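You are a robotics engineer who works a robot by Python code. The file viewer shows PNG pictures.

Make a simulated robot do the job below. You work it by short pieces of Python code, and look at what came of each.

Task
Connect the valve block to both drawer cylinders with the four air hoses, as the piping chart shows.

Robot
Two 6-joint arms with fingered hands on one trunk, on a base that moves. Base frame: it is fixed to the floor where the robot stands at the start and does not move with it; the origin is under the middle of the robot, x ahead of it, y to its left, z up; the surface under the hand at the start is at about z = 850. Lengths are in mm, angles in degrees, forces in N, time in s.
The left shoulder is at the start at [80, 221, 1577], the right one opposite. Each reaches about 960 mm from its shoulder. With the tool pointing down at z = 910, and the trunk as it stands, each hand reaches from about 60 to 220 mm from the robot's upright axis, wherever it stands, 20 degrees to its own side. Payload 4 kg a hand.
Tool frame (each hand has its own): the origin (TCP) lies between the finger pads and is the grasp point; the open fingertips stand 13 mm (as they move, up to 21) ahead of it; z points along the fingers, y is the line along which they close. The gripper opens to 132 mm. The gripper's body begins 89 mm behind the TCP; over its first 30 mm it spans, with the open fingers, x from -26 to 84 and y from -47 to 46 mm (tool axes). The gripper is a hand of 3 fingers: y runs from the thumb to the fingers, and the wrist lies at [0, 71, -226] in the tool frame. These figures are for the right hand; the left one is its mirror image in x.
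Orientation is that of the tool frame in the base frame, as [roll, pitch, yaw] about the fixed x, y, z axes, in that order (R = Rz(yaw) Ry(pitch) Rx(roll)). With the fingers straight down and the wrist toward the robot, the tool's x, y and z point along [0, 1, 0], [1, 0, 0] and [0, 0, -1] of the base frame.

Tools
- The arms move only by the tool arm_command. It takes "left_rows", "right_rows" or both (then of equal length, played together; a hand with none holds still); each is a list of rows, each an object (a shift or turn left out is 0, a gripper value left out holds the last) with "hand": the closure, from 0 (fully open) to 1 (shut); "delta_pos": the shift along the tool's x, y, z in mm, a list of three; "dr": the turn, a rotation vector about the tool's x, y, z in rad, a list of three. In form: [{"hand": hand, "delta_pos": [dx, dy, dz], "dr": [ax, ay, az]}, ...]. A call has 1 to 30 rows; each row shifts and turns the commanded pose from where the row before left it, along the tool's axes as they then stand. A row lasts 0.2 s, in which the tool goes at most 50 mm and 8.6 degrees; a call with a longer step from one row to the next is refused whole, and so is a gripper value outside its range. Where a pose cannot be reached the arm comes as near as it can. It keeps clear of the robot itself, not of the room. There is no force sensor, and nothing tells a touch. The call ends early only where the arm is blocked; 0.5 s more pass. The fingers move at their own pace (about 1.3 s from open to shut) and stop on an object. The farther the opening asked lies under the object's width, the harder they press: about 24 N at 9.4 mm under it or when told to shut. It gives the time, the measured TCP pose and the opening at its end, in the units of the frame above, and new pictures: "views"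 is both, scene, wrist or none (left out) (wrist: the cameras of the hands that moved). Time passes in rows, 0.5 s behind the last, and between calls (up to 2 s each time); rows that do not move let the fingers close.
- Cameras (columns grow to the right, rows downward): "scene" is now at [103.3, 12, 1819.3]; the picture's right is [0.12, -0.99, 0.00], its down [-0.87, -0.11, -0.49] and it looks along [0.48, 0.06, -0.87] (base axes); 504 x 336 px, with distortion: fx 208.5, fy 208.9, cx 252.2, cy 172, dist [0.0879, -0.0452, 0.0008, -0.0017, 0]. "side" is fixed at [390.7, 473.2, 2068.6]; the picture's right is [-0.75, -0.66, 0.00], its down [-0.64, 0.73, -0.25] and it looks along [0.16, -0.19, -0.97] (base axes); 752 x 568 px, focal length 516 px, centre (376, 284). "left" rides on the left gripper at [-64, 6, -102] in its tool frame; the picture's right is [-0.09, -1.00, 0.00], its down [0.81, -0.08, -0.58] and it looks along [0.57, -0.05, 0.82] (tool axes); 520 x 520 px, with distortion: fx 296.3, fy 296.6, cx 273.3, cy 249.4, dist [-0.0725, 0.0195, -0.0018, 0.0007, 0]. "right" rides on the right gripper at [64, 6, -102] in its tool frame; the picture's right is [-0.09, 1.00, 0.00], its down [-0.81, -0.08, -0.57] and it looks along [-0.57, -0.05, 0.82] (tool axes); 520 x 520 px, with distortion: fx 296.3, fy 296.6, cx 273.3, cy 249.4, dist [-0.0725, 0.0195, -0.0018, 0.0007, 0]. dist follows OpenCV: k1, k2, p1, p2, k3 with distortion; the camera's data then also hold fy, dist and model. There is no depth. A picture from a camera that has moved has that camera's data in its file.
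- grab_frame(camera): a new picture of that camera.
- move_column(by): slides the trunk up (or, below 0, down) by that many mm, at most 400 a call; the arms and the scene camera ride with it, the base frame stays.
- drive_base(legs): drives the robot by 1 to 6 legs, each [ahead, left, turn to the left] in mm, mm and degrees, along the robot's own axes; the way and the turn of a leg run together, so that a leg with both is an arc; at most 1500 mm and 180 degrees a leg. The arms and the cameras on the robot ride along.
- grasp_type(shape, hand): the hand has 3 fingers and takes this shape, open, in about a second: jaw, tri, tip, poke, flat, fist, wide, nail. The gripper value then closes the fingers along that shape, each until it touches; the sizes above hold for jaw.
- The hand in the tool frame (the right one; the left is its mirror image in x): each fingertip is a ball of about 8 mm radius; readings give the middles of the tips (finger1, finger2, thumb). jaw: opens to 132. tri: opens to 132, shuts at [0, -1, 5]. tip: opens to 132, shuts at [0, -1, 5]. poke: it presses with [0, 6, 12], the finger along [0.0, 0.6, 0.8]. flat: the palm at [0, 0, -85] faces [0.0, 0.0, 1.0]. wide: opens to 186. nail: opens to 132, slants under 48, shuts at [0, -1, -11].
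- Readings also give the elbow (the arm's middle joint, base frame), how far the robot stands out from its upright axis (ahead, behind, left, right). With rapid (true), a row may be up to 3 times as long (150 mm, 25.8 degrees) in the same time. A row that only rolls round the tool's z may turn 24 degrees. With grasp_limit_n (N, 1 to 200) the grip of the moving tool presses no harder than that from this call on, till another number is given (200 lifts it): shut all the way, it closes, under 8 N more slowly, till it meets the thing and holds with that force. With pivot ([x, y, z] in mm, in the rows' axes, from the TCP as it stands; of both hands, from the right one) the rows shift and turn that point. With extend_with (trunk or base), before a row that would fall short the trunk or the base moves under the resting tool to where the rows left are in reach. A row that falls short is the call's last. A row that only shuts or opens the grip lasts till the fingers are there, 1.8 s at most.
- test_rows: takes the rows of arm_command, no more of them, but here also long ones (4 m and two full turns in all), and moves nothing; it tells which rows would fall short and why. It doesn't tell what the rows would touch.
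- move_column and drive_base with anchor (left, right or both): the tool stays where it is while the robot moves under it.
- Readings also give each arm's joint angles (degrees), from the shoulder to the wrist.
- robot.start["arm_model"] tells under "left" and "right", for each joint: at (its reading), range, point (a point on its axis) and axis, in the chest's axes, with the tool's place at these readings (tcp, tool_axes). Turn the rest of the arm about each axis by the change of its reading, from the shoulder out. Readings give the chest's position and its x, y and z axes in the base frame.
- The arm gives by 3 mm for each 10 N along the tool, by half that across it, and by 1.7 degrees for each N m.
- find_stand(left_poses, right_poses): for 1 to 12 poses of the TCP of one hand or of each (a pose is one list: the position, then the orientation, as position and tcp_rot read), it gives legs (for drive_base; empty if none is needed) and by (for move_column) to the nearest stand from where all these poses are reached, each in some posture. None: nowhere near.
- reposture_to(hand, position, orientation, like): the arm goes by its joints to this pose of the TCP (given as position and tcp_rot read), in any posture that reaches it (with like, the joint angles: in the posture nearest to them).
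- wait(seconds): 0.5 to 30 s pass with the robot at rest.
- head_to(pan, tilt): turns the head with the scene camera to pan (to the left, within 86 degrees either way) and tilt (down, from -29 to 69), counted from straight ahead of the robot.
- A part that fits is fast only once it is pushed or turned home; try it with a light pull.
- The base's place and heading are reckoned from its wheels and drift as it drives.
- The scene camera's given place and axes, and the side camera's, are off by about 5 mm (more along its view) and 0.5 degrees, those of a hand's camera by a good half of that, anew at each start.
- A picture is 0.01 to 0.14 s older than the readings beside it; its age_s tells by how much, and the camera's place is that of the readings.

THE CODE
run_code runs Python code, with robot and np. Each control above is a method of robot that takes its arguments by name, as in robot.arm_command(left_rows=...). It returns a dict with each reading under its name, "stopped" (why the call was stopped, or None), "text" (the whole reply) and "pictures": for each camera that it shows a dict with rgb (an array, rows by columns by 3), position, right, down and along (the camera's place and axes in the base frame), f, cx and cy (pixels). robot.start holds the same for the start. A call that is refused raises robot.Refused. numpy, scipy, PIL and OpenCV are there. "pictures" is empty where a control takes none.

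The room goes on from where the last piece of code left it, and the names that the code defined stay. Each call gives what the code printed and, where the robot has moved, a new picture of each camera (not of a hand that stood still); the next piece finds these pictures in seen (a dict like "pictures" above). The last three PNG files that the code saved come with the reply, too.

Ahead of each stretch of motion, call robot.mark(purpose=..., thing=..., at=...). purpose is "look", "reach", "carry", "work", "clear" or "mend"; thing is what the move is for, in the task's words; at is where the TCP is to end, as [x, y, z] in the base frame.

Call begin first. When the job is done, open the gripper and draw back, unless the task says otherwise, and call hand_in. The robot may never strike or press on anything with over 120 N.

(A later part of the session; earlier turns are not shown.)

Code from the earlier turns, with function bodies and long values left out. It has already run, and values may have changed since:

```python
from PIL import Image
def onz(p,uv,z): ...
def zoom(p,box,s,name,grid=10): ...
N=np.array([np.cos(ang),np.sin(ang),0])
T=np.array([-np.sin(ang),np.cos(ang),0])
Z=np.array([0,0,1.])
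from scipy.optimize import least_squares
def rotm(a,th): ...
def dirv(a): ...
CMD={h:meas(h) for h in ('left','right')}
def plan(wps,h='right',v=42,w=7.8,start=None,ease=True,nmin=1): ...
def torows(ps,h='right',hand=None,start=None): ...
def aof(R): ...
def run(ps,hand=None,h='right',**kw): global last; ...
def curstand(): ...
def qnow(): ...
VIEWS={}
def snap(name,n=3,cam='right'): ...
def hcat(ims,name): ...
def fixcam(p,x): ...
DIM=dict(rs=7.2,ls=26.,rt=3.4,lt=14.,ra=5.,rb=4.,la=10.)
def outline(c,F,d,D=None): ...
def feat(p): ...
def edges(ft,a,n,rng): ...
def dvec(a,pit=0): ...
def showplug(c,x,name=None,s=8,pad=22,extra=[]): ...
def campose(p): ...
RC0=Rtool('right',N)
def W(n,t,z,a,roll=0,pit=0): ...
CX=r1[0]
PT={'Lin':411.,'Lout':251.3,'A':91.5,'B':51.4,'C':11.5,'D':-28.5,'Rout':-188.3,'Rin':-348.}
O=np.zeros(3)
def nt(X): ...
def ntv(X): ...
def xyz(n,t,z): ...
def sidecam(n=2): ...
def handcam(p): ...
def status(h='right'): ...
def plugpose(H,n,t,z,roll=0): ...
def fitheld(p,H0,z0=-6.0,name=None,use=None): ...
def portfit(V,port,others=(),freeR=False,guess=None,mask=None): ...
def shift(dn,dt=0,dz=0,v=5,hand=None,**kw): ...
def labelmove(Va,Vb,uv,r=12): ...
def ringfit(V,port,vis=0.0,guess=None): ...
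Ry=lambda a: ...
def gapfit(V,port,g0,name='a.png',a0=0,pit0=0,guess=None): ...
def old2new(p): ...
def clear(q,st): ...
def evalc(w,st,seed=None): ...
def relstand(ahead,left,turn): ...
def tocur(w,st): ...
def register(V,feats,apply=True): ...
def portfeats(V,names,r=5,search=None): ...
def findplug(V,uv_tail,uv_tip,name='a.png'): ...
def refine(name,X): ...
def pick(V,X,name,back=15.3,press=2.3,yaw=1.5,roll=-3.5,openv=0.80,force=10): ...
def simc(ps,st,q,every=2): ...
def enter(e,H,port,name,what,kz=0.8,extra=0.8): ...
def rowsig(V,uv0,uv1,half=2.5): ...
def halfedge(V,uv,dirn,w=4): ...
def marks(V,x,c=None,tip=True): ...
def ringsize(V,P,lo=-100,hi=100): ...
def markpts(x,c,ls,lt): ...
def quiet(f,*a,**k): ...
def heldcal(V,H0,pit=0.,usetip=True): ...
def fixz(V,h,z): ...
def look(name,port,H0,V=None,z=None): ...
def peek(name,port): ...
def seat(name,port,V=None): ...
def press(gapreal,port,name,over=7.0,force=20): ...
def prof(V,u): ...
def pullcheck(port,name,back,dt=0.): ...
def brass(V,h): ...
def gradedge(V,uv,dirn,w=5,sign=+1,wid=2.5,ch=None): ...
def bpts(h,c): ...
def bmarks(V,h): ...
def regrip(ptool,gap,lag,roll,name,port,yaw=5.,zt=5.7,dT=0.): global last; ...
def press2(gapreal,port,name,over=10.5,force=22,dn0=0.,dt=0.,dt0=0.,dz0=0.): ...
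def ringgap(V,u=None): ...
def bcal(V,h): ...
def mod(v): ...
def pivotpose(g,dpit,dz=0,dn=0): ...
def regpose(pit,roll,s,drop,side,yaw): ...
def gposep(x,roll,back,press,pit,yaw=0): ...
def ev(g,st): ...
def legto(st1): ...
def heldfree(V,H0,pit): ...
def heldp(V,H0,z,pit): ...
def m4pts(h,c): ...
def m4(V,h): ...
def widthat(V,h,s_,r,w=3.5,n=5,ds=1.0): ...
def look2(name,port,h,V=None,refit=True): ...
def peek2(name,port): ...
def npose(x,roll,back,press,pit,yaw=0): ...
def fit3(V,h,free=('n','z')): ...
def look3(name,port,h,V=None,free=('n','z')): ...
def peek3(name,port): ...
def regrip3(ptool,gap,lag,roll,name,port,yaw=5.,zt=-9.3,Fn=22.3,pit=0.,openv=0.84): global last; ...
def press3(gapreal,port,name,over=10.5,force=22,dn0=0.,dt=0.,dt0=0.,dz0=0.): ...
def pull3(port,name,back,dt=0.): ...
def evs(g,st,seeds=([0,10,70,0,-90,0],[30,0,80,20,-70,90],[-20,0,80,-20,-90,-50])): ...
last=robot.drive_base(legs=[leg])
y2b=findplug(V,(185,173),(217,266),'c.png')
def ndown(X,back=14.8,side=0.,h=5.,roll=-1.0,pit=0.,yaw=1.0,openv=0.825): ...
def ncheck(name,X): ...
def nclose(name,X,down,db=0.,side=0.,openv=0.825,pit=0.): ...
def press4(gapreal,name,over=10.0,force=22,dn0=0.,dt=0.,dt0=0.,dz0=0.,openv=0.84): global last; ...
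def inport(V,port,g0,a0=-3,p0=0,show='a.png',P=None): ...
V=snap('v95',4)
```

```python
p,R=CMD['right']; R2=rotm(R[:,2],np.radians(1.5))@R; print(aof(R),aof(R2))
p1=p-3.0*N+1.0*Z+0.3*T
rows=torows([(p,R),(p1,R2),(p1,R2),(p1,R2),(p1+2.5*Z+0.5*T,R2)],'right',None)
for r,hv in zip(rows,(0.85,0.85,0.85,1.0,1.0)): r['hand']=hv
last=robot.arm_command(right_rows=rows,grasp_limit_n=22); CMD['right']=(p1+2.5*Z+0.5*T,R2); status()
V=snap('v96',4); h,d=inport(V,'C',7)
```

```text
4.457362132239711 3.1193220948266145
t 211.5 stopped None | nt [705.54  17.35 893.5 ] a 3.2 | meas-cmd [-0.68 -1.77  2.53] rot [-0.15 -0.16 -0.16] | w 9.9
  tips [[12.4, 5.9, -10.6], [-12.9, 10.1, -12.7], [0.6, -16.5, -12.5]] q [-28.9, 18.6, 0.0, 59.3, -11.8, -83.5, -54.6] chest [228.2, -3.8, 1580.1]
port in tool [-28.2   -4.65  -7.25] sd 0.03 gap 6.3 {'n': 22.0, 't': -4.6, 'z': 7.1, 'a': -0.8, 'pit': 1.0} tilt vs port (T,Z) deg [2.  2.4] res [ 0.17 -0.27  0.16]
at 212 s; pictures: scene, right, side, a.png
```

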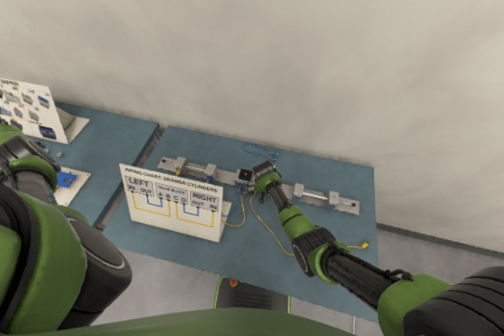

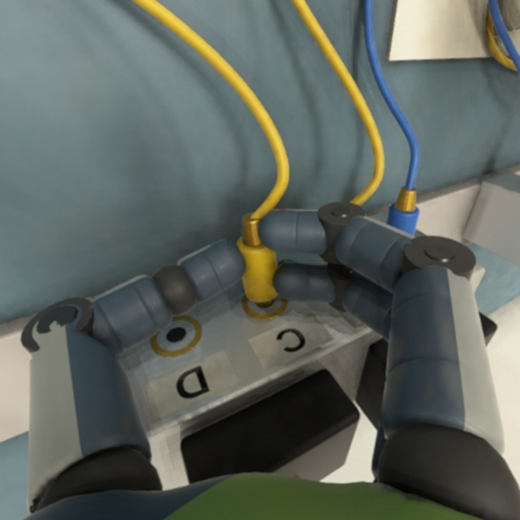

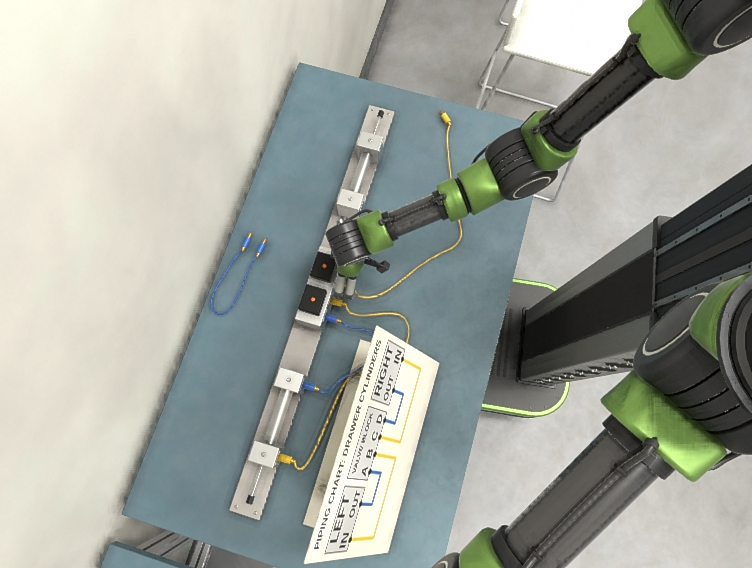

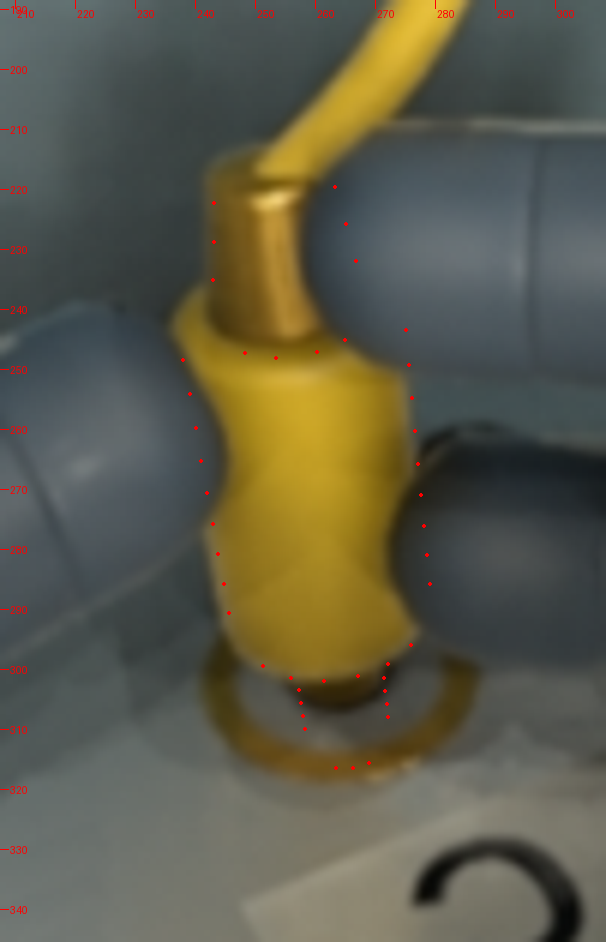

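```python
robot.mark(purpose='work',thing='press the yellow plug home in port C',at=[float(v) for v in CMD['right'][0]+7*N])
shift(8.0,0.8,0.3,v=2.7)
V=snap('v97',4); h,d=inport(V,'C',4.5)
```

```text
t 212.9 stopped None | nt [708.64  18.53 894.8 ] a 3.0 | meas-cmd [-5.57 -1.39  3.53] rot [-0.04 -0.07  0.11] | w 8.3
  tips [[11.6, 6.0, -9.7], [-11.5, 9.6, -11.7], [-0.1, -15.2, -13.0]] q [-28.6, 19.7, 0.0, 57.8, -11.7, -83.3, -54.8] chest [225.2, -4.8, 1579.9]
port in tool [-25.98  -5.42  -6.  ] sd 0.15 gap 4.3 {'n': 21.6, 't': -5.3, 'z': 5.7, 'a': -2.2, 'pit': 3.4} tilt vs port (T,Z) deg [-0.3  3.7] res [ 0.02 -0.   -0.09]
at 213 s; pictures: scene, side, a.png
```

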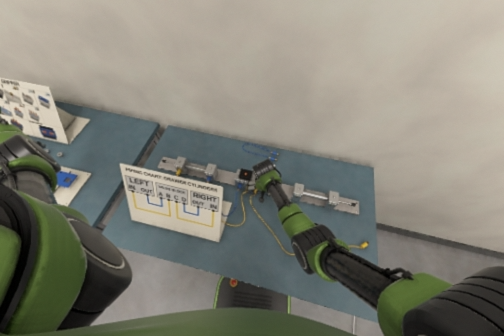

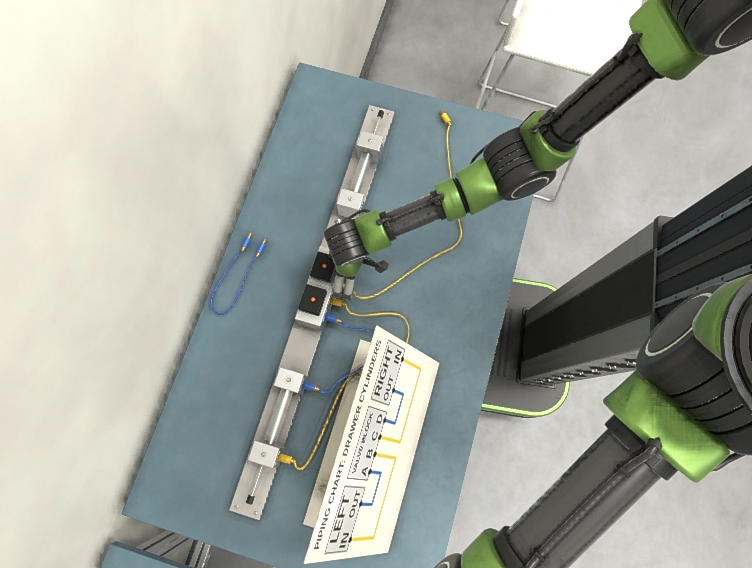

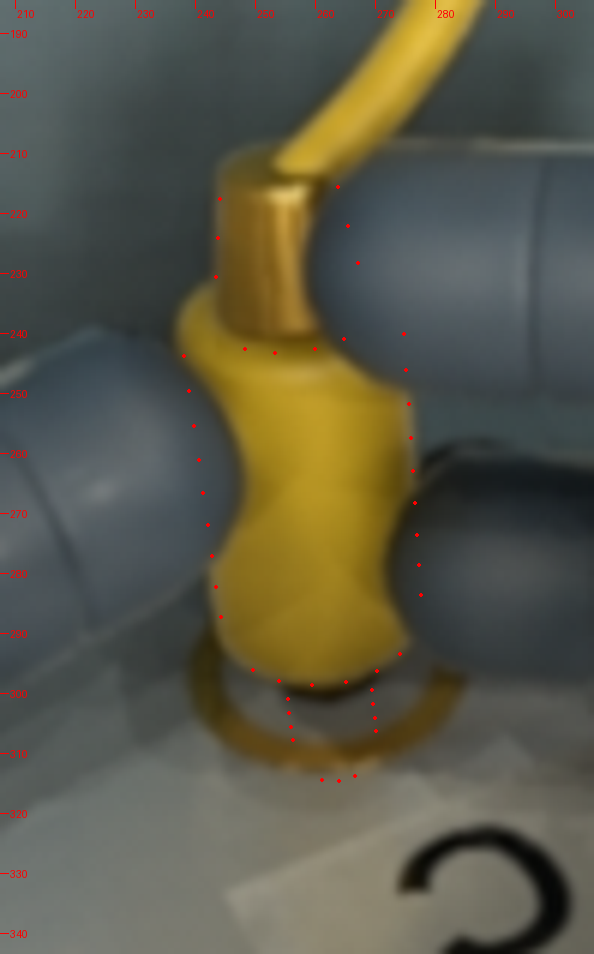

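```python
p,R=CMD['right']; print(nt(p)); pu=p-4.5*N; p1=xyz(707.3,18.2,886.3); R2=rotm(R[:,2],np.radians(-1.0))@R
rows=torows([(pu,R),(pu,R),(p1,R2),(p1,R2)],'right',None)
for r in rows[1:]: r['hand']=0.85
last=robot.arm_command(right_rows=rows); CMD['right']=(p1,R2); status()
V=snap('v98',4); h,d=inport(V,'C',4.5)
```

```text
[714.21  19.92 891.27]
t 214.4 stopped None | nt [705.95  16.82 890.3 ] a 4.2 | meas-cmd [-1.35 -1.38  4.  ] rot [-0.28 -0.06 -0.23] | w 19.4
  tips [[12.1, 17.0, -11.3], [-11.6, 18.2, -10.7], [-0.1, -19.0, -11.8]] q [-28.8, 18.7, 0.0, 58.6, -12.1, -82.2, -55.3] chest [228.2, -3.3, 1580.2]
port in tool [-27.9   -3.17  -9.87] sd 0.02 gap 4.3 {'n': 23.6, 't': -2.8, 'z': 9.7, 'a': -5.5, 'pit': 2.9} tilt vs port (T,Z) deg [-2.   2.4] res [-0.03  0.08 -0.17]
at 214 s; pictures: scene, right, side, a.png
```

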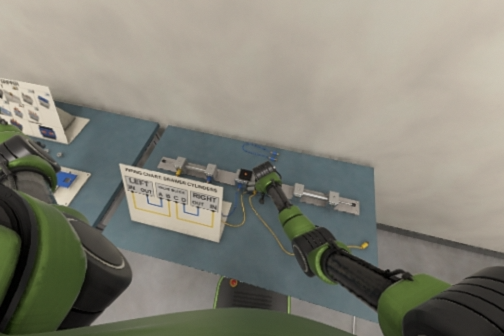

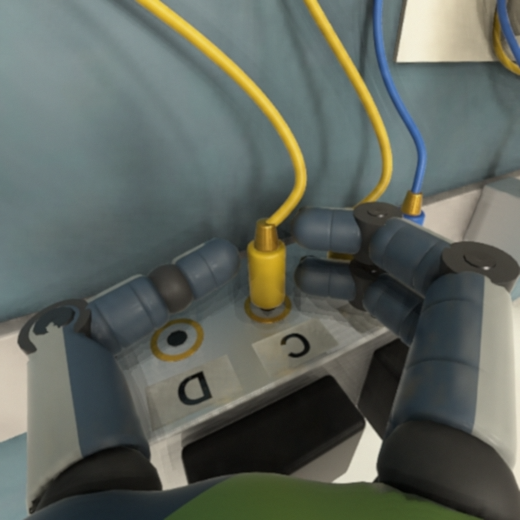

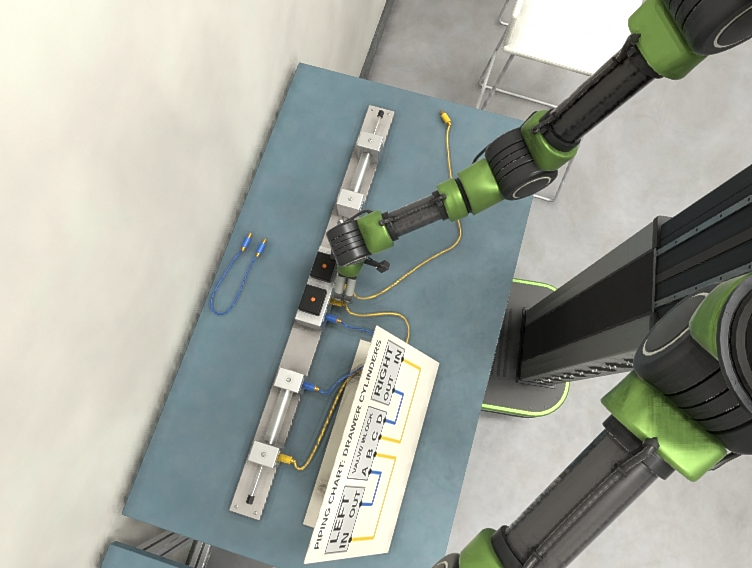

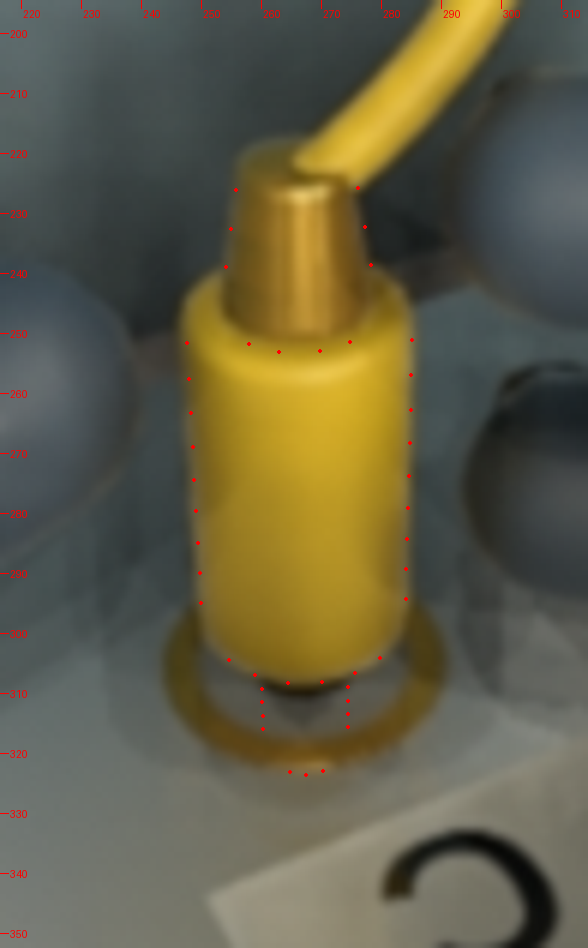

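```python
def press5(gapreal,name,port,over=10.0,force=22,dn0=0.,dt=0.,dz=0.,dt0=0.,dz0=0.):
    global last
    p,R=CMD['right']; p=p+dn0*N+dt0*T+dz0*Z; tot=gapreal+over; n=int(np.ceil(tot/3.0)); pre=1 if max(abs(dn0),abs(dt0),abs(dz0))>0.9 else 0; v=tot*N+dt*T+dz*Z
    rows=torows([(p,R)]*(2+pre)+[(p+v*(i+1)/n,R) for i in range(n)],'right',None)
    for r in rows[pre:]: r['hand']=1.0
    last=robot.arm_command(right_rows=rows,grasp_limit_n=force); CMD['right']=(p+v,R); status()
    V=snap(name,4); zoom(V,(220,200,320,340),7,'a.png'); return V
V=press5(4.3,'v99','C',over=10.0,dn0=0.8,dt=1.2,dz=1.6)
```

```text
t 216.8 stopped None | nt [712.25  17.04 888.8 ] a 4.1 | meas-cmd [-10.15  -2.36   0.9 ] rot [ 0.03  0.07 -0.05] | w 9.8
  tips [[12.0, 10.2, -10.8], [-11.4, 12.1, -11.9], [0.1, -13.0, -13.9]] q [-28.1, 20.8, 0.0, 55.1, -12.2, -81.3, -55.9] chest [223.5, -5.6, 1579.1]
at 217 s; pictures: scene, right, side, a.png
```

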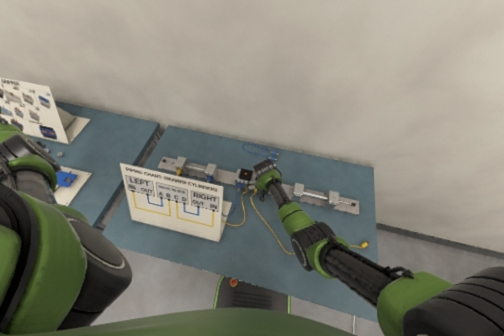

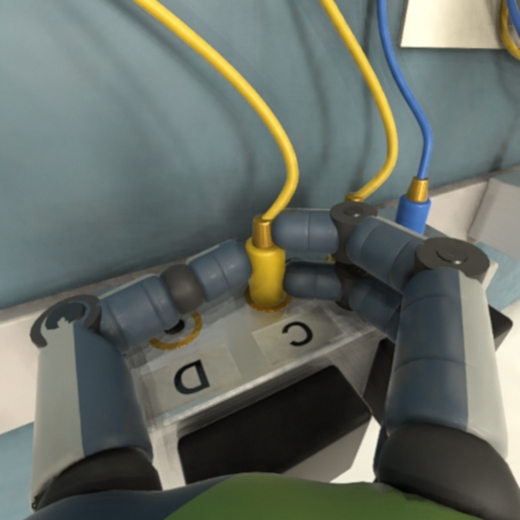

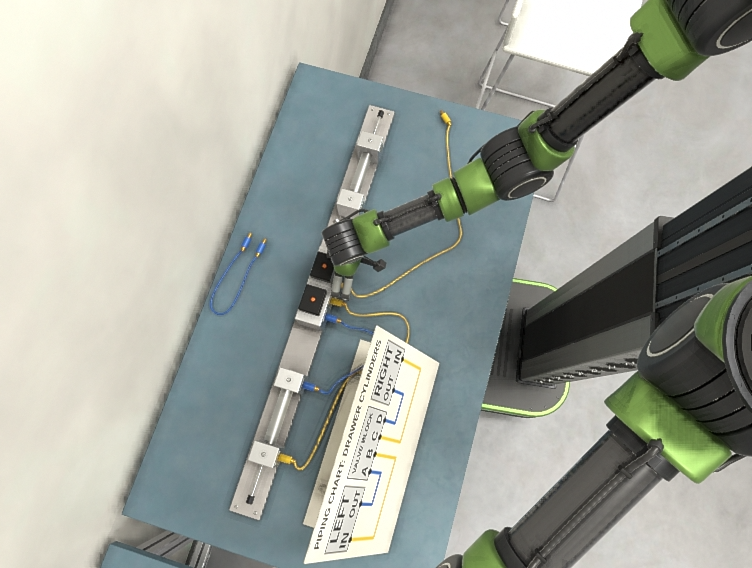

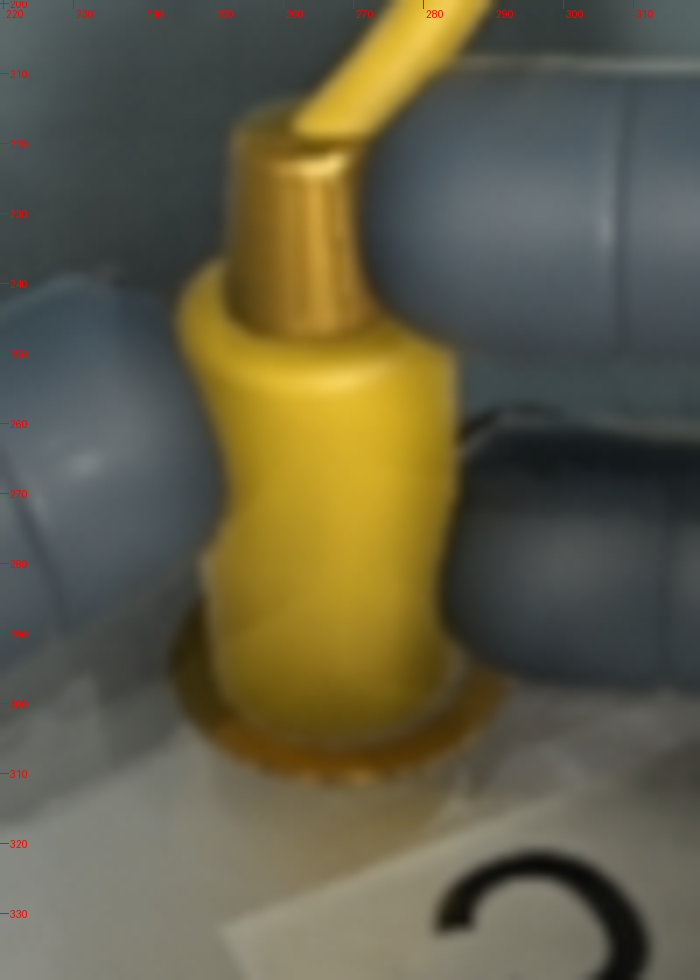

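```python
V=pull3('C','v100',11.8,1.0)
hcat([zoom(VIEWS[k],(235,270,300,325),8,None) for k in ('v99','v100')],'a.png')
S=sidecam(3)
for uv in ((445.5,117.5),(442,111),(449.5,125)): print(uv,nt(onz(S,uv,857.5)).round(1))
zoom(S,(420,100,470,150),10,'s.png')
p,R=CMD['right']; p=p+1.2*N
hov=npose(y2b,-1,15,-24,0)
wps=[(p-32*R[:,2]-8*N,R),W(668,-60,945,-4,-26),W(625,-300,935,-30,-15),W(603,-470,893,-43,-3),hov]
ps=[(p,R),(p,R)]+plan(wps,start=(p,R),v=47); simc(ps,curstand(),qnow(),every=2)
r=robot.test_rows(right_rows=torows(ps+[npose(y2b,-1,15,3,0)])); print(r['text'])
```

```text
t 218.0 stopped None | nt [711.28  16.39 891.3 ] a 4.0 | meas-cmd [ 0.68 -2.01  3.4 ] rot [-0.17 -0.24 -0.09] | w 8.7
  tips [[12.1, 9.9, -9.6], [-11.3, 11.9, -11.1], [-0.7, -13.5, -12.8]] q [-28.5, 19.3, 0.0, 57.9, -12.2, -82.1, -55.6] chest [228.3, -3.8, 1578.8]
(445.5, 117.5) [ 597.2 -515.8  857.5]
(442, 111) [ 611.  -531.8  857.5]
(449.5, 125) [ 581.4 -497.4  857.5]
0 [712.  18. 888.] [-28.  21.  55. -12. -82. -56.] err 0.0 clear 117
2 [707.  10. 908.] [-28.  18.  63. -12. -87. -57.] err 0.0 clear 123
4 [669. -58. 945.] [ -23.    6.   86.  -12. -100.  -56.] err 0.0 clear 172
6 [ 644. -143.  943.] [ -16.   -2.   95.  -14. -104.  -55.] err 0.0 clear 231
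8 [ 633. -231.  940.] [  -5.   -7.   99.  -18. -106.  -57.] err 0.0 clear 300
10 [ 622. -319.  933.] [   7.   -9.  100.  -23. -105.  -61.] err 0.0 clear 369
12 [ 610. -405.  915.] [  19.   -6.   95.  -29. -103.  -66.] err 0.0 clear 431
14 [ 601. -488.  884.] [ 29.  -1.  83. -35. -97. -67.] err 0.0 clear 451
15 [ 600. -506.  871.] [ 31.   1.  78. -36. -95. -66.] err 0.0 clear 452
min clear 117
every row is in reach
right fingertips at the last pose, as now bent (base frame): [[752.0, -189.0, 855.0], [775.0, -195.0, 856.0], [755.0, -216.0, 858.0]]
at 218 s; pictures: scene, side, a.png, s.png
```

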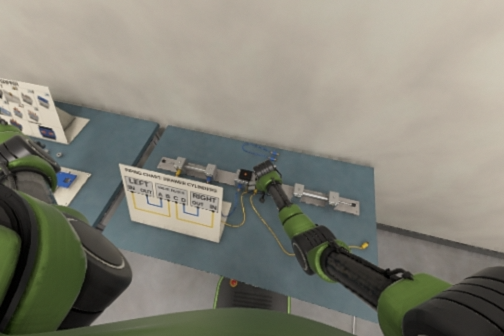

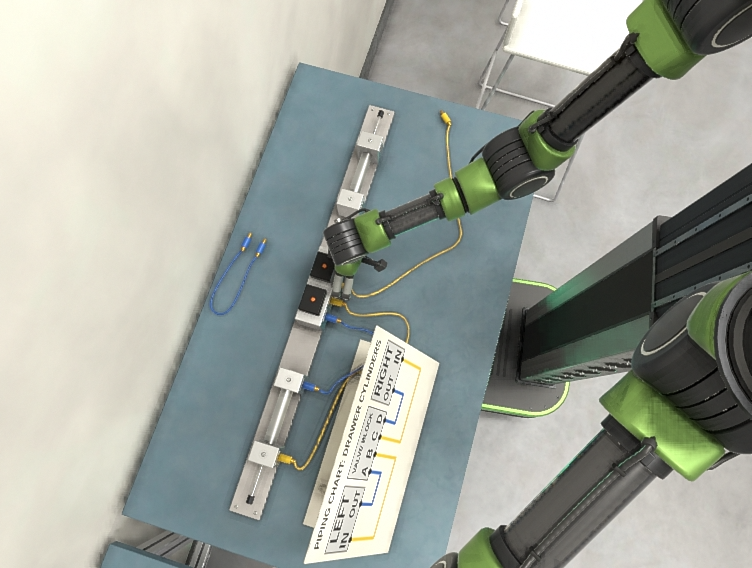

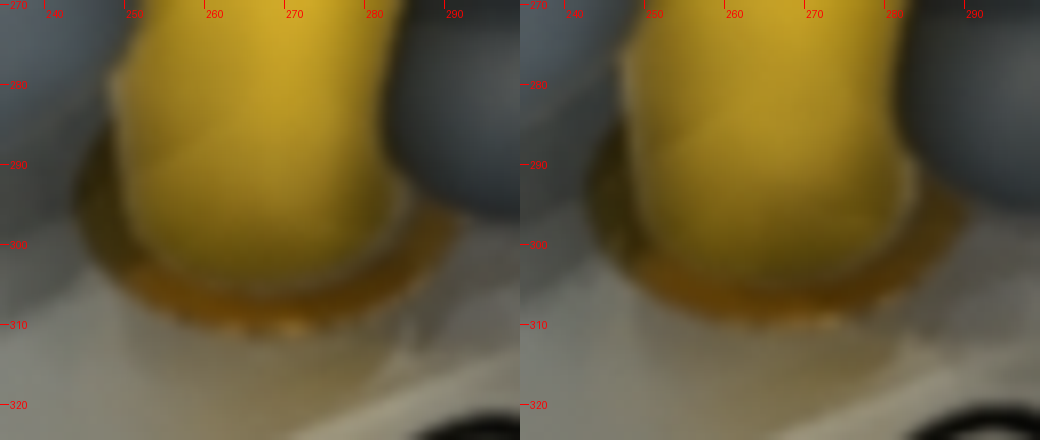

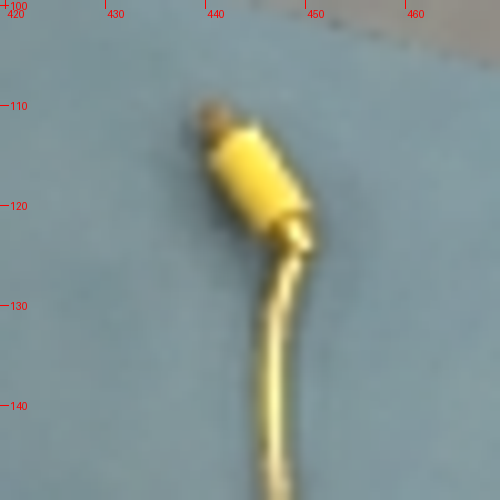

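```python
robot.mark(purpose='clear',thing='yellow plug in port C',at=[float(v) for v in wps[0][0]])
run(ps[:4],hand=0.82)
robot.mark(purpose='reach',thing='yellow air hose from port C, second plug',at=[float(v) for v in hov[0]])
run(ps[4:],hand=0.82)
V,XY=refine('v101',y2b)
```

```text
t 219.3 stopped None | nt [688.3  -21.73 936.6 ] a 0.6 | meas-cmd [-1.21 -1.11  2.79] rot [-0.14 -0.12 -0.11] | w 24.3
  tips [[11.9, 20.1, -11.0], [-12.1, 19.5, -11.2], [0.9, -20.9, -11.6]] q [-26.2, 10.7, 0.0, 77.6, -11.8, -94.3, -56.9] chest [226.8, -5.1, 1580.2]
t 222.8 stopped None | nt [ 599.49 -508.3   872.3 ] a -44.9 | meas-cmd [-0.73 -2.25  0.88] rot [-0.4   0.   -0.21] | w 24.3
  tips [[11.9, 20.1, -11.0], [-12.1, 19.5, -11.2], [0.9, -20.9, -11.6]] q [32.0, 0.2, 0.0, 78.3, -35.8, -93.3, -66.9] chest [227.6, -5.7, 1580.7]
{'n': 610.36, 't': -518.19, 'z': 857.5, 'a': -44.52, 'pit': 0.0, 'rs': 7.4, 'ls': 26.2, 'rt': 3.25, 'lt': 13.7, 'ra': 5.0, 'rb': 3.7, 'la': 10.0, 'rms': 0.32}
in tool (array([-15.52,   0.81,  13.64]), array([-1.  ,  0.01,  0.  ])) tcp [ 598.54 -508.02  871.09]
z by size 855.7
at 223 s; pictures: scene, right, side, a.png
```

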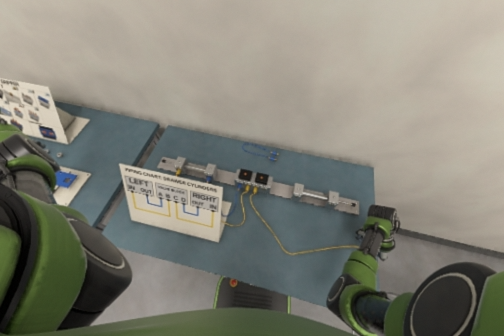

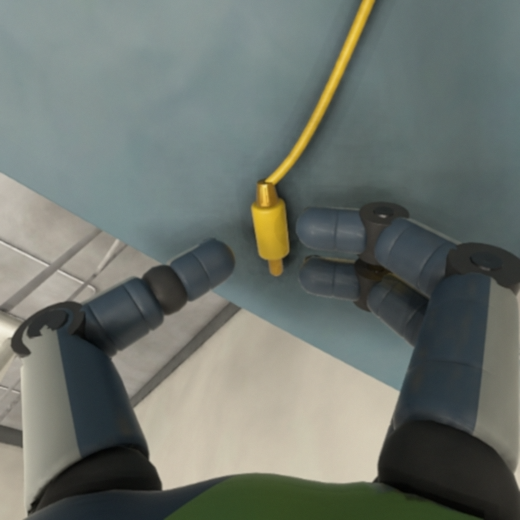

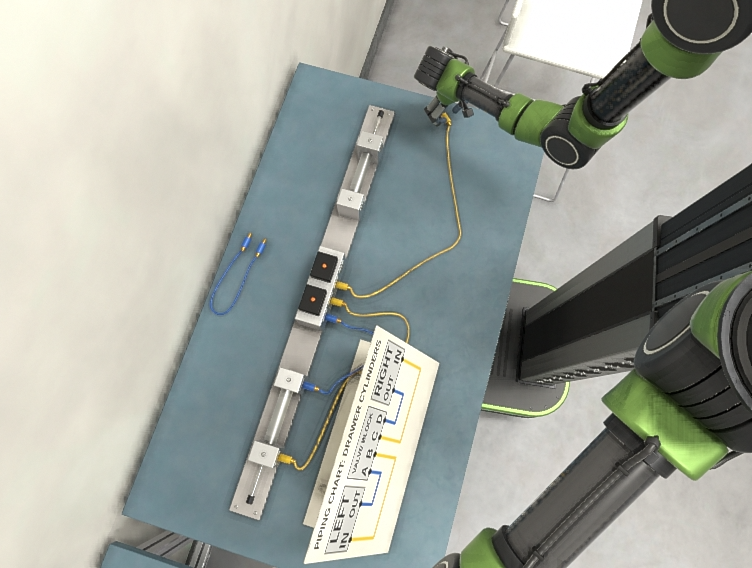

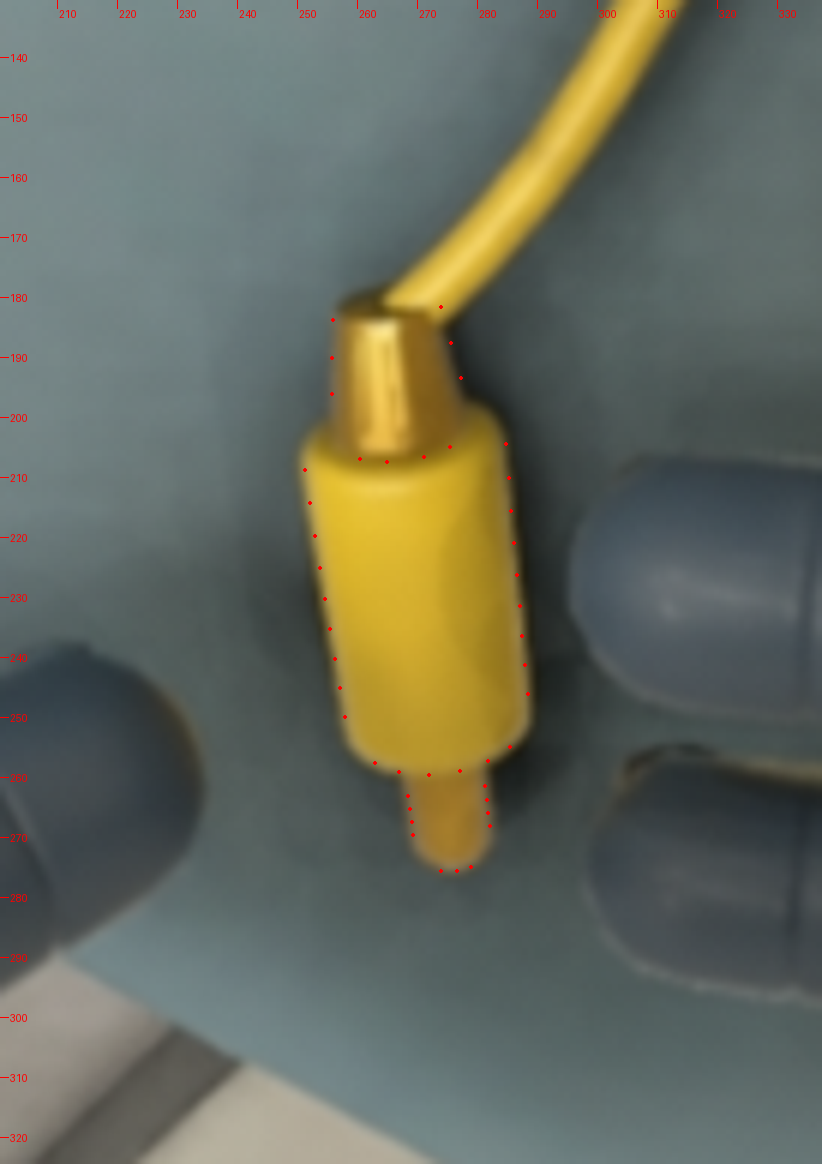

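```python
def npick(V,X,name,back=15.1,press=3.3,side=0.5,roll=-1.0,pit=0.,yaw=1.0,openv=0.82):
    CMD['right']=campose(V); g=npose(X,roll,back,0,pit,yaw); o=side*dirv(X['a']+90); gp=(g[0]+o-press*Z,g[1])
    run(plan([(g[0]+o+12*Z,g[1]),(g[0]+o+4*Z,g[1])],v=9,w=3,ease=False)+[(g[0]+o-0.5*Z,g[1]),gp],hand=openv)
    run([gp],hand=1.0,grasp_limit_n=5)
    V=snap(name,4); h=fit3(V,dict(DIM,n=16,t=-1,z=8.5,a=-0.5,pit=-pit)); showplug(handcam(V),h,'a.png',6,40); return V,h
V,H=npick(V,XY,'v102')
```

```text
t 224.2 stopped None | nt [ 602.   -506.51  847.6 ] a -43.7 | meas-cmd [1.37 0.01 3.48] rot [ 0.  -0.1  0.2] | w 25.0
  tips [[11.9, 20.1, -11.0], [-12.1, 19.5, -11.2], [0.6, -20.6, -12.9]] q [31.3, 2.1, 0.0, 71.5, -36.2, -89.2, -64.5] chest [225.9, -4.9, 1580.2]
t 225.3 stopped None | nt [ 603.32 -507.91  845.7 ] a -43.5 | meas-cmd [ 2.7  -1.39  1.58] rot [-0.  -0.1 -0. ] | w 13.9
  tips [[12.3, 13.4, -11.4], [-11.7, 13.4, -11.0], [-0.6, -15.6, -14.0]] q [31.3, 2.2, 0.0, 71.4, -36.2, -89.1, -64.4] chest [227.0, -5.6, 1579.8]
{'n': 15.6, 't': -2.4, 'z': 9.33, 'a': -2.26, 'pit': -0.0} marks [208.12 235.89 294.64 309.58] res [ 0.12 -0.14 -0.17  0.2 ]
at 225 s; pictures: scene, right, side, a.png
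```

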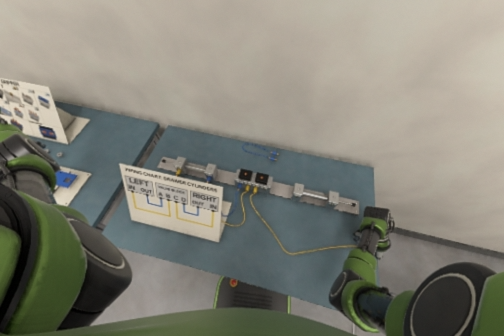

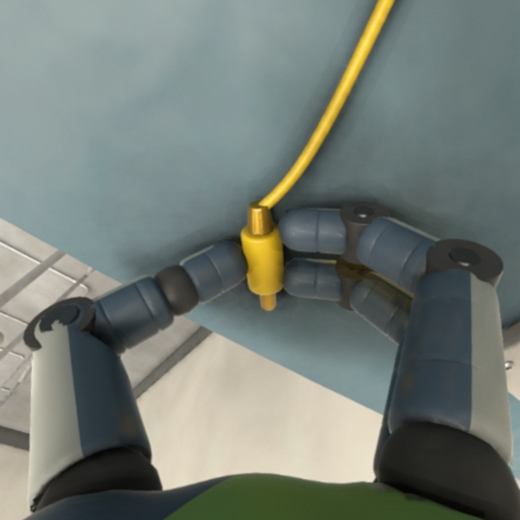

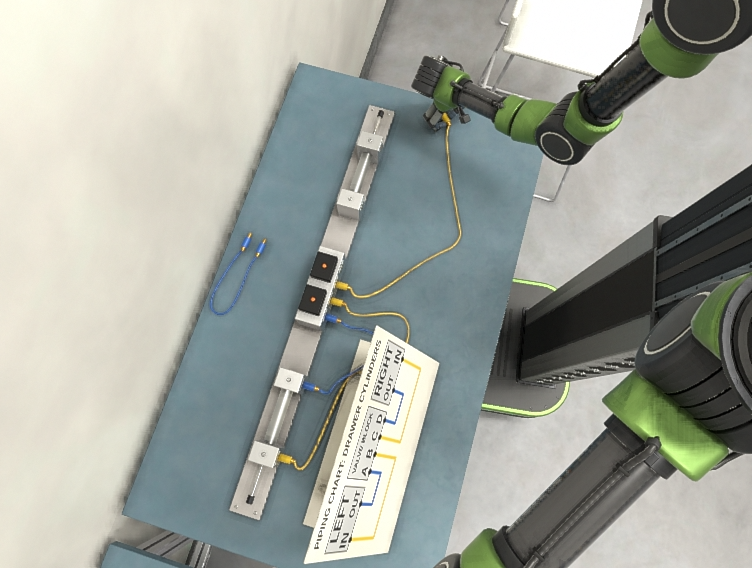

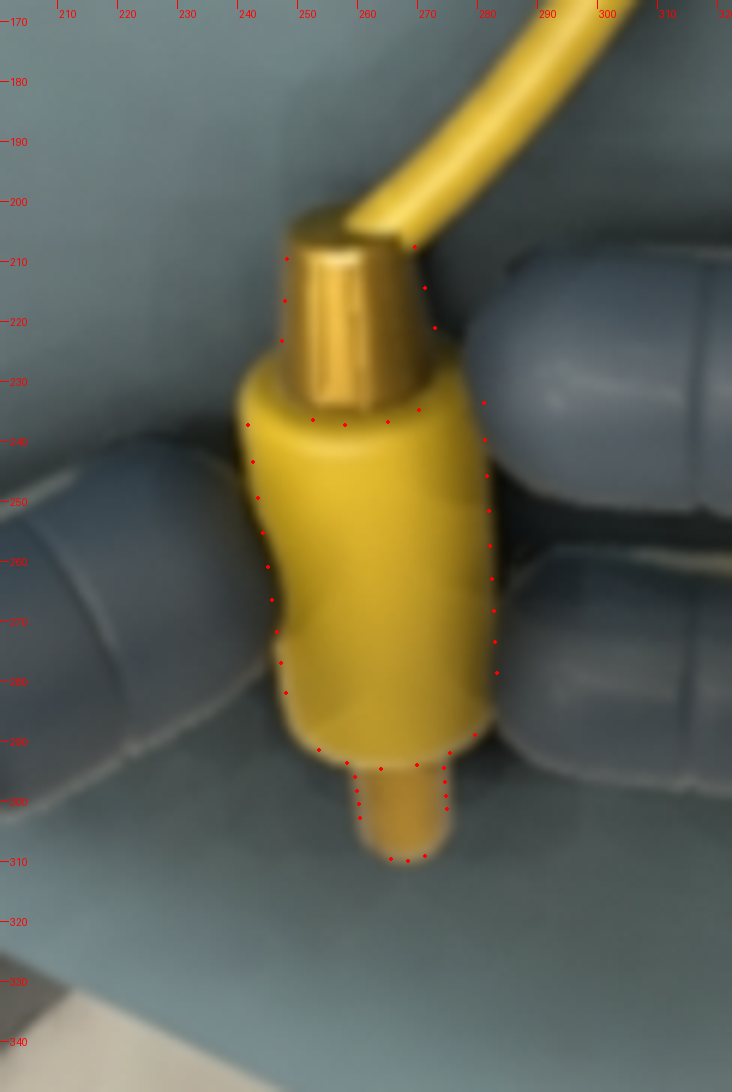

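```python
p0,R0=campose(V); CMD['right']=(p0-2.0*Z,R0)
goal=plugpose(H,709,PT['Rin'],898.5,-3); print(nt(goal[0]))
wps=[(p0+22*Z+1*T,R0),W(640,-410,900,-20,-3),(goal[0]-16*N-3*T+5*Z,goal[1]),goal]
ps=[(p0+3*Z,R0)]+plan(wps,v=34,start=(p0+3*Z,R0)); simc(ps,curstand(),qnow(),every=3)
r=robot.test_rows(right_rows=torows(ps+[(goal[0]+42*N,goal[1])])); print(r['text'])
if 'every row is in reach' in r['text']:
    robot.mark(purpose='carry',thing='yellow air hose from port C, second plug, to right cylinder port IN',at=[float(v) for v in goal[0]])
    run(ps,grasp_limit_n=12)
    V,H2,e=look3('v103','Rin',H)
```

```text
[ 693.32 -345.73  889.28]
0 [ 603. -508.  850.] [ 31.   2.  73. -37. -90. -65.] err 0.1 clear 452
3 [ 618. -464.  892.] [ 24.  -2.  85. -37. -94. -74.] err 0.0 clear 443
6 [ 653. -385.  899.] [ 10.  -2.  87. -37. -91. -79.] err 0.0 clear 389
9 [ 693. -346.  889.] [  4.   2.  80. -37. -84. -84.] err 0.0 clear 354
min clear 354
every row is in reach
right fingertips at the last pose, as now bent (base frame): [[796.0, 8.0, 901.0], [817.0, 19.0, 901.0], [820.0, -12.0, 903.0]]
t 228.4 stopped None | nt [ 693.29 -343.96  887.6 ] a 2.0 | meas-cmd [-0.03  1.77 -1.68] rot [-0.3   0.1   0.28] | w 12.4
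  tips [[11.6, 12.7, -11.6], [-11.8, 12.1, -10.7], [0.1, -14.9, -13.5]] q [3.9, 1.5, 0.0, 80.1, -36.8, -84.2, -83.7] chest [227.7, -4.7, 1579.5]
{'n': 14.6, 't': -1.98, 'z': 11.0, 'a': -1.72, 'pit': -0.0} marks [208.07 235.6  294.98 311.54] res [-0.25  0.27  0.53 -0.59]
port [ 733.57 -348.53  898.72] in tool [-39.31  -6.83 -11.06] ring px [262.07 324.11] sd 0.030 dir deg [ 0.35 -0.07] tip-hole [-11.19   4.03   0.19]
at 228 s; pictures: scene, right, side, a.png
```

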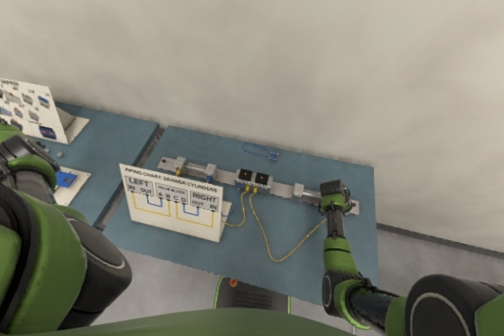

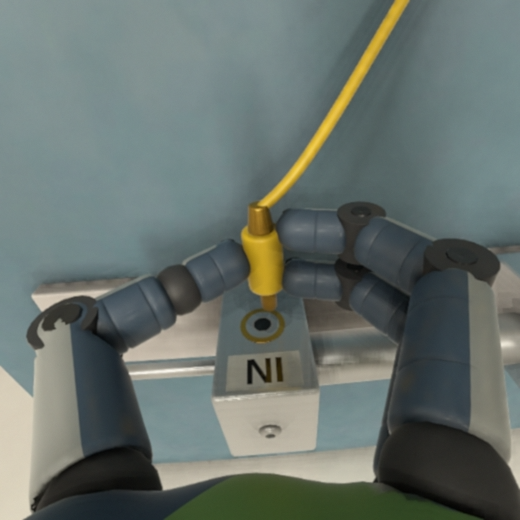

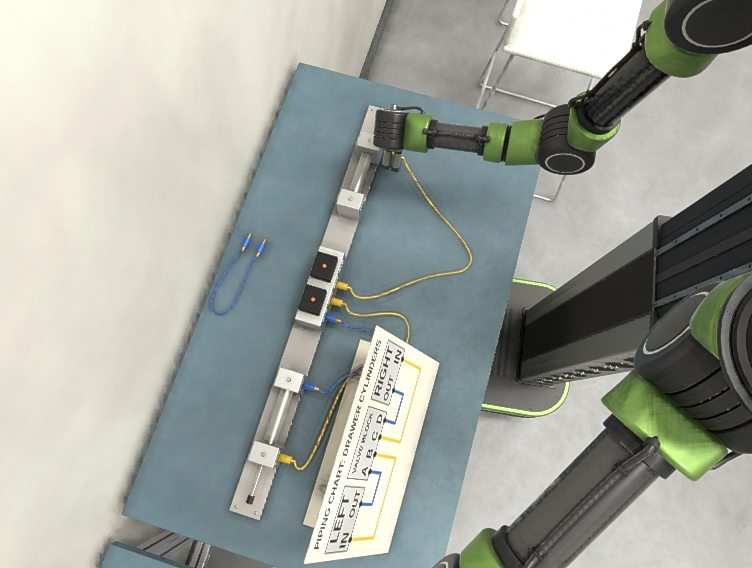

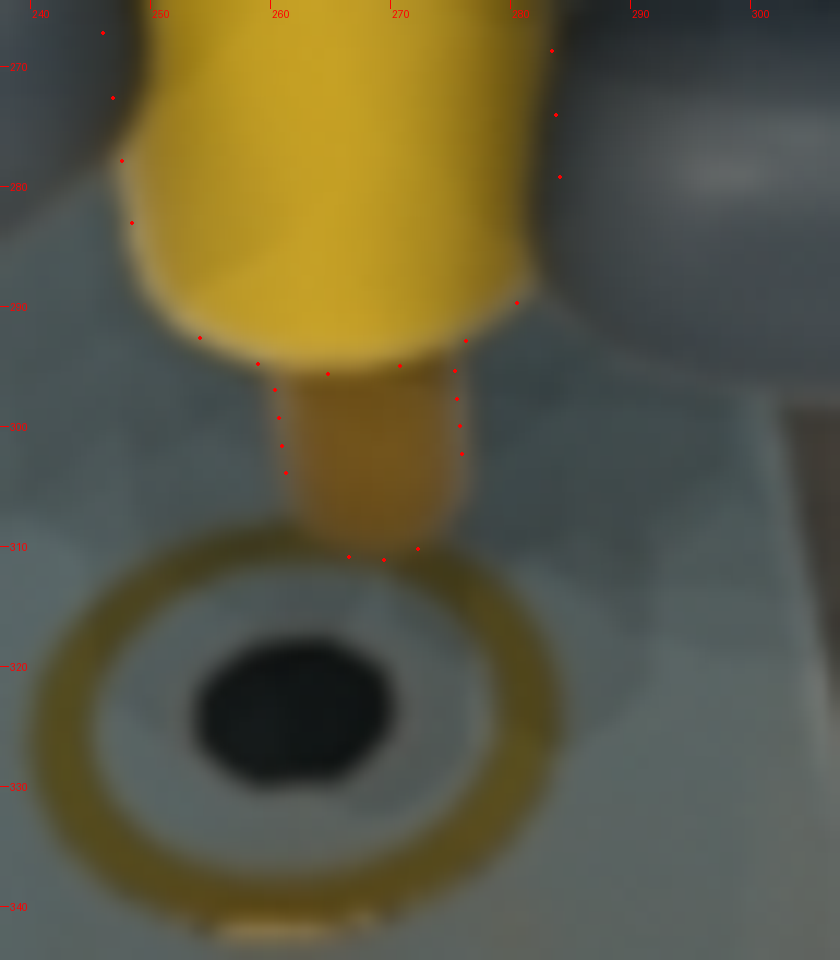

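```python
H=dict(H2,pit=0.7,z=9.8)
V,H,e=look3('v103','Rin',H,V=V,free=('n',))
robot.mark(purpose='work',thing='push the yellow plug into right cylinder port IN',at=[float(v) for v in CMD['right'][0]+23*N])
shift(-e[0]-2.8,-e[1],-e[2]+0.2)
V,H2,e=look3('v104','Rin',H,free=('n',)); fit3(V,H)
```

```text
{'n': 15.63, 't': -2.13, 'z': 9.8, 'a': -1.52, 'pit': 0.7} marks [208.08 235.64 294.99 311.54] res [ 0.13  0.24  0.15 -0.75]
port [ 733.57 -348.53  898.72] in tool [-39.31  -6.83 -11.06] ring px [262.07 324.11] sd 0.030 dir deg [0.51 0.64] tip-hole [-10.16   4.04  -0.84]
t 229.6 stopped None | nt [ 700.22 -348.25  890.9 ] a 2.0 | meas-cmd [-0.46  1.52  0.58] rot [-0.3   0.1   0.28] | w 12.4
  tips [[11.6, 12.7, -11.6], [-11.8, 12.1, -10.7], [0.1, -14.9, -13.5]] q [4.7, 2.5, 0.0, 79.2, -36.8, -83.8, -84.4] chest [227.6, -4.9, 1579.5]
{'n': 15.51, 't': -2.06, 'z': 9.8, 'a': -1.49, 'pit': 0.7} marks [207.96 235.54 294.99 310.54] res [-0.05  0.06 -0.07  0.07]
port [ 732.41 -348.78  900.23] in tool [-32.97  -1.37  -9.11] ring px [272.4  310.89] sd 0.043 dir deg [0.47 0.54] tip-hole [-3.74 -1.22  0.8 ]
{'n': 15.53, 't': -2.06, 'z': 9.77, 'a': -1.49, 'pit': 0.7} marks [207.95 235.54 294.99 310.54] res [-0.03  0.06 -0.08  0.05]
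at 230 s; pictures: scene, right, side, a.png
```

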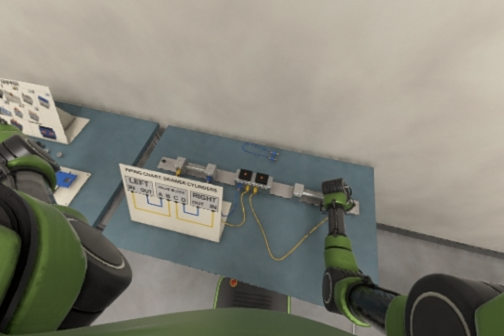

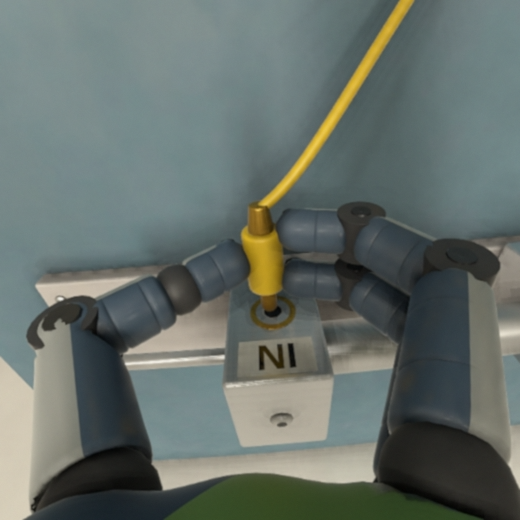

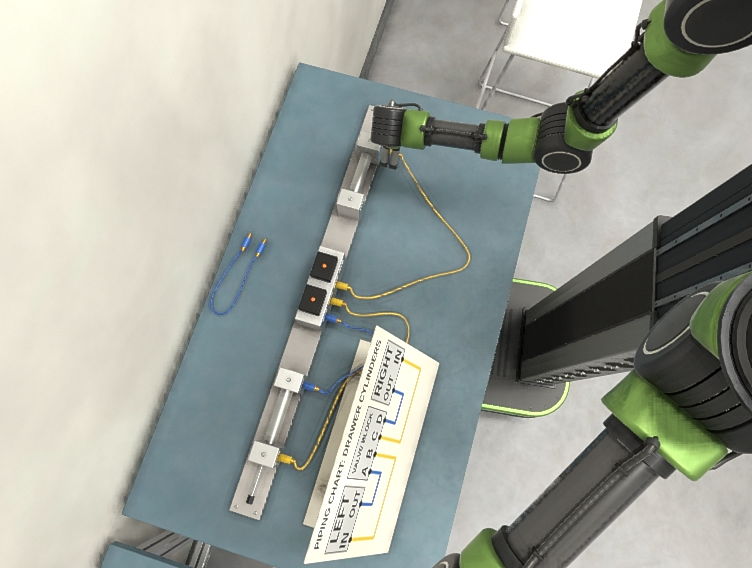

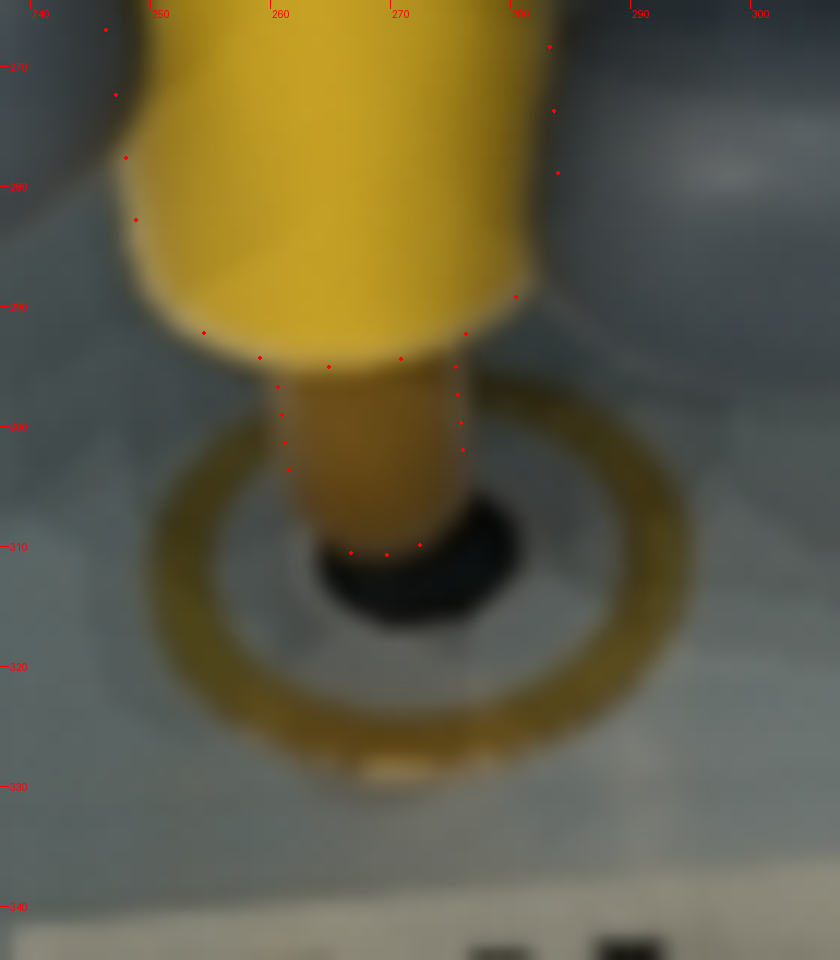

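```python
H=H2
shift(2.8,1.1,-0.6)
V,H2,e=look3('v105','Rin',H,free=('n',))
```

```text
t 230.4 stopped None | nt [ 702.7  -346.99  890.6 ] a 2.0 | meas-cmd [-0.78  1.68  0.88] rot [-0.3   0.1   0.28] | w 12.3
  tips [[11.6, 12.7, -11.6], [-11.8, 12.1, -10.7], [0.0, -13.7, -14.1]] q [4.6, 3.0, 0.0, 78.6, -36.8, -83.7, -84.2] chest [227.7, -4.8, 1579.5]
{'n': 15.5, 't': -1.94, 'z': 9.8, 'a': -1.12, 'pit': 0.7} marks [208.22 235.77 294.68 309.83] res [-0.35 -0.23  0.18  0.73]
port [ 733.15 -348.94  899.62] in tool [-30.25  -1.97  -9.57] ring px [270.47 307.58] sd 0.030 dir deg [0.86 0.6 ] tip-hole [-1.06 -0.3   0.38]
at 230 s; pictures: scene, side, a.png
```

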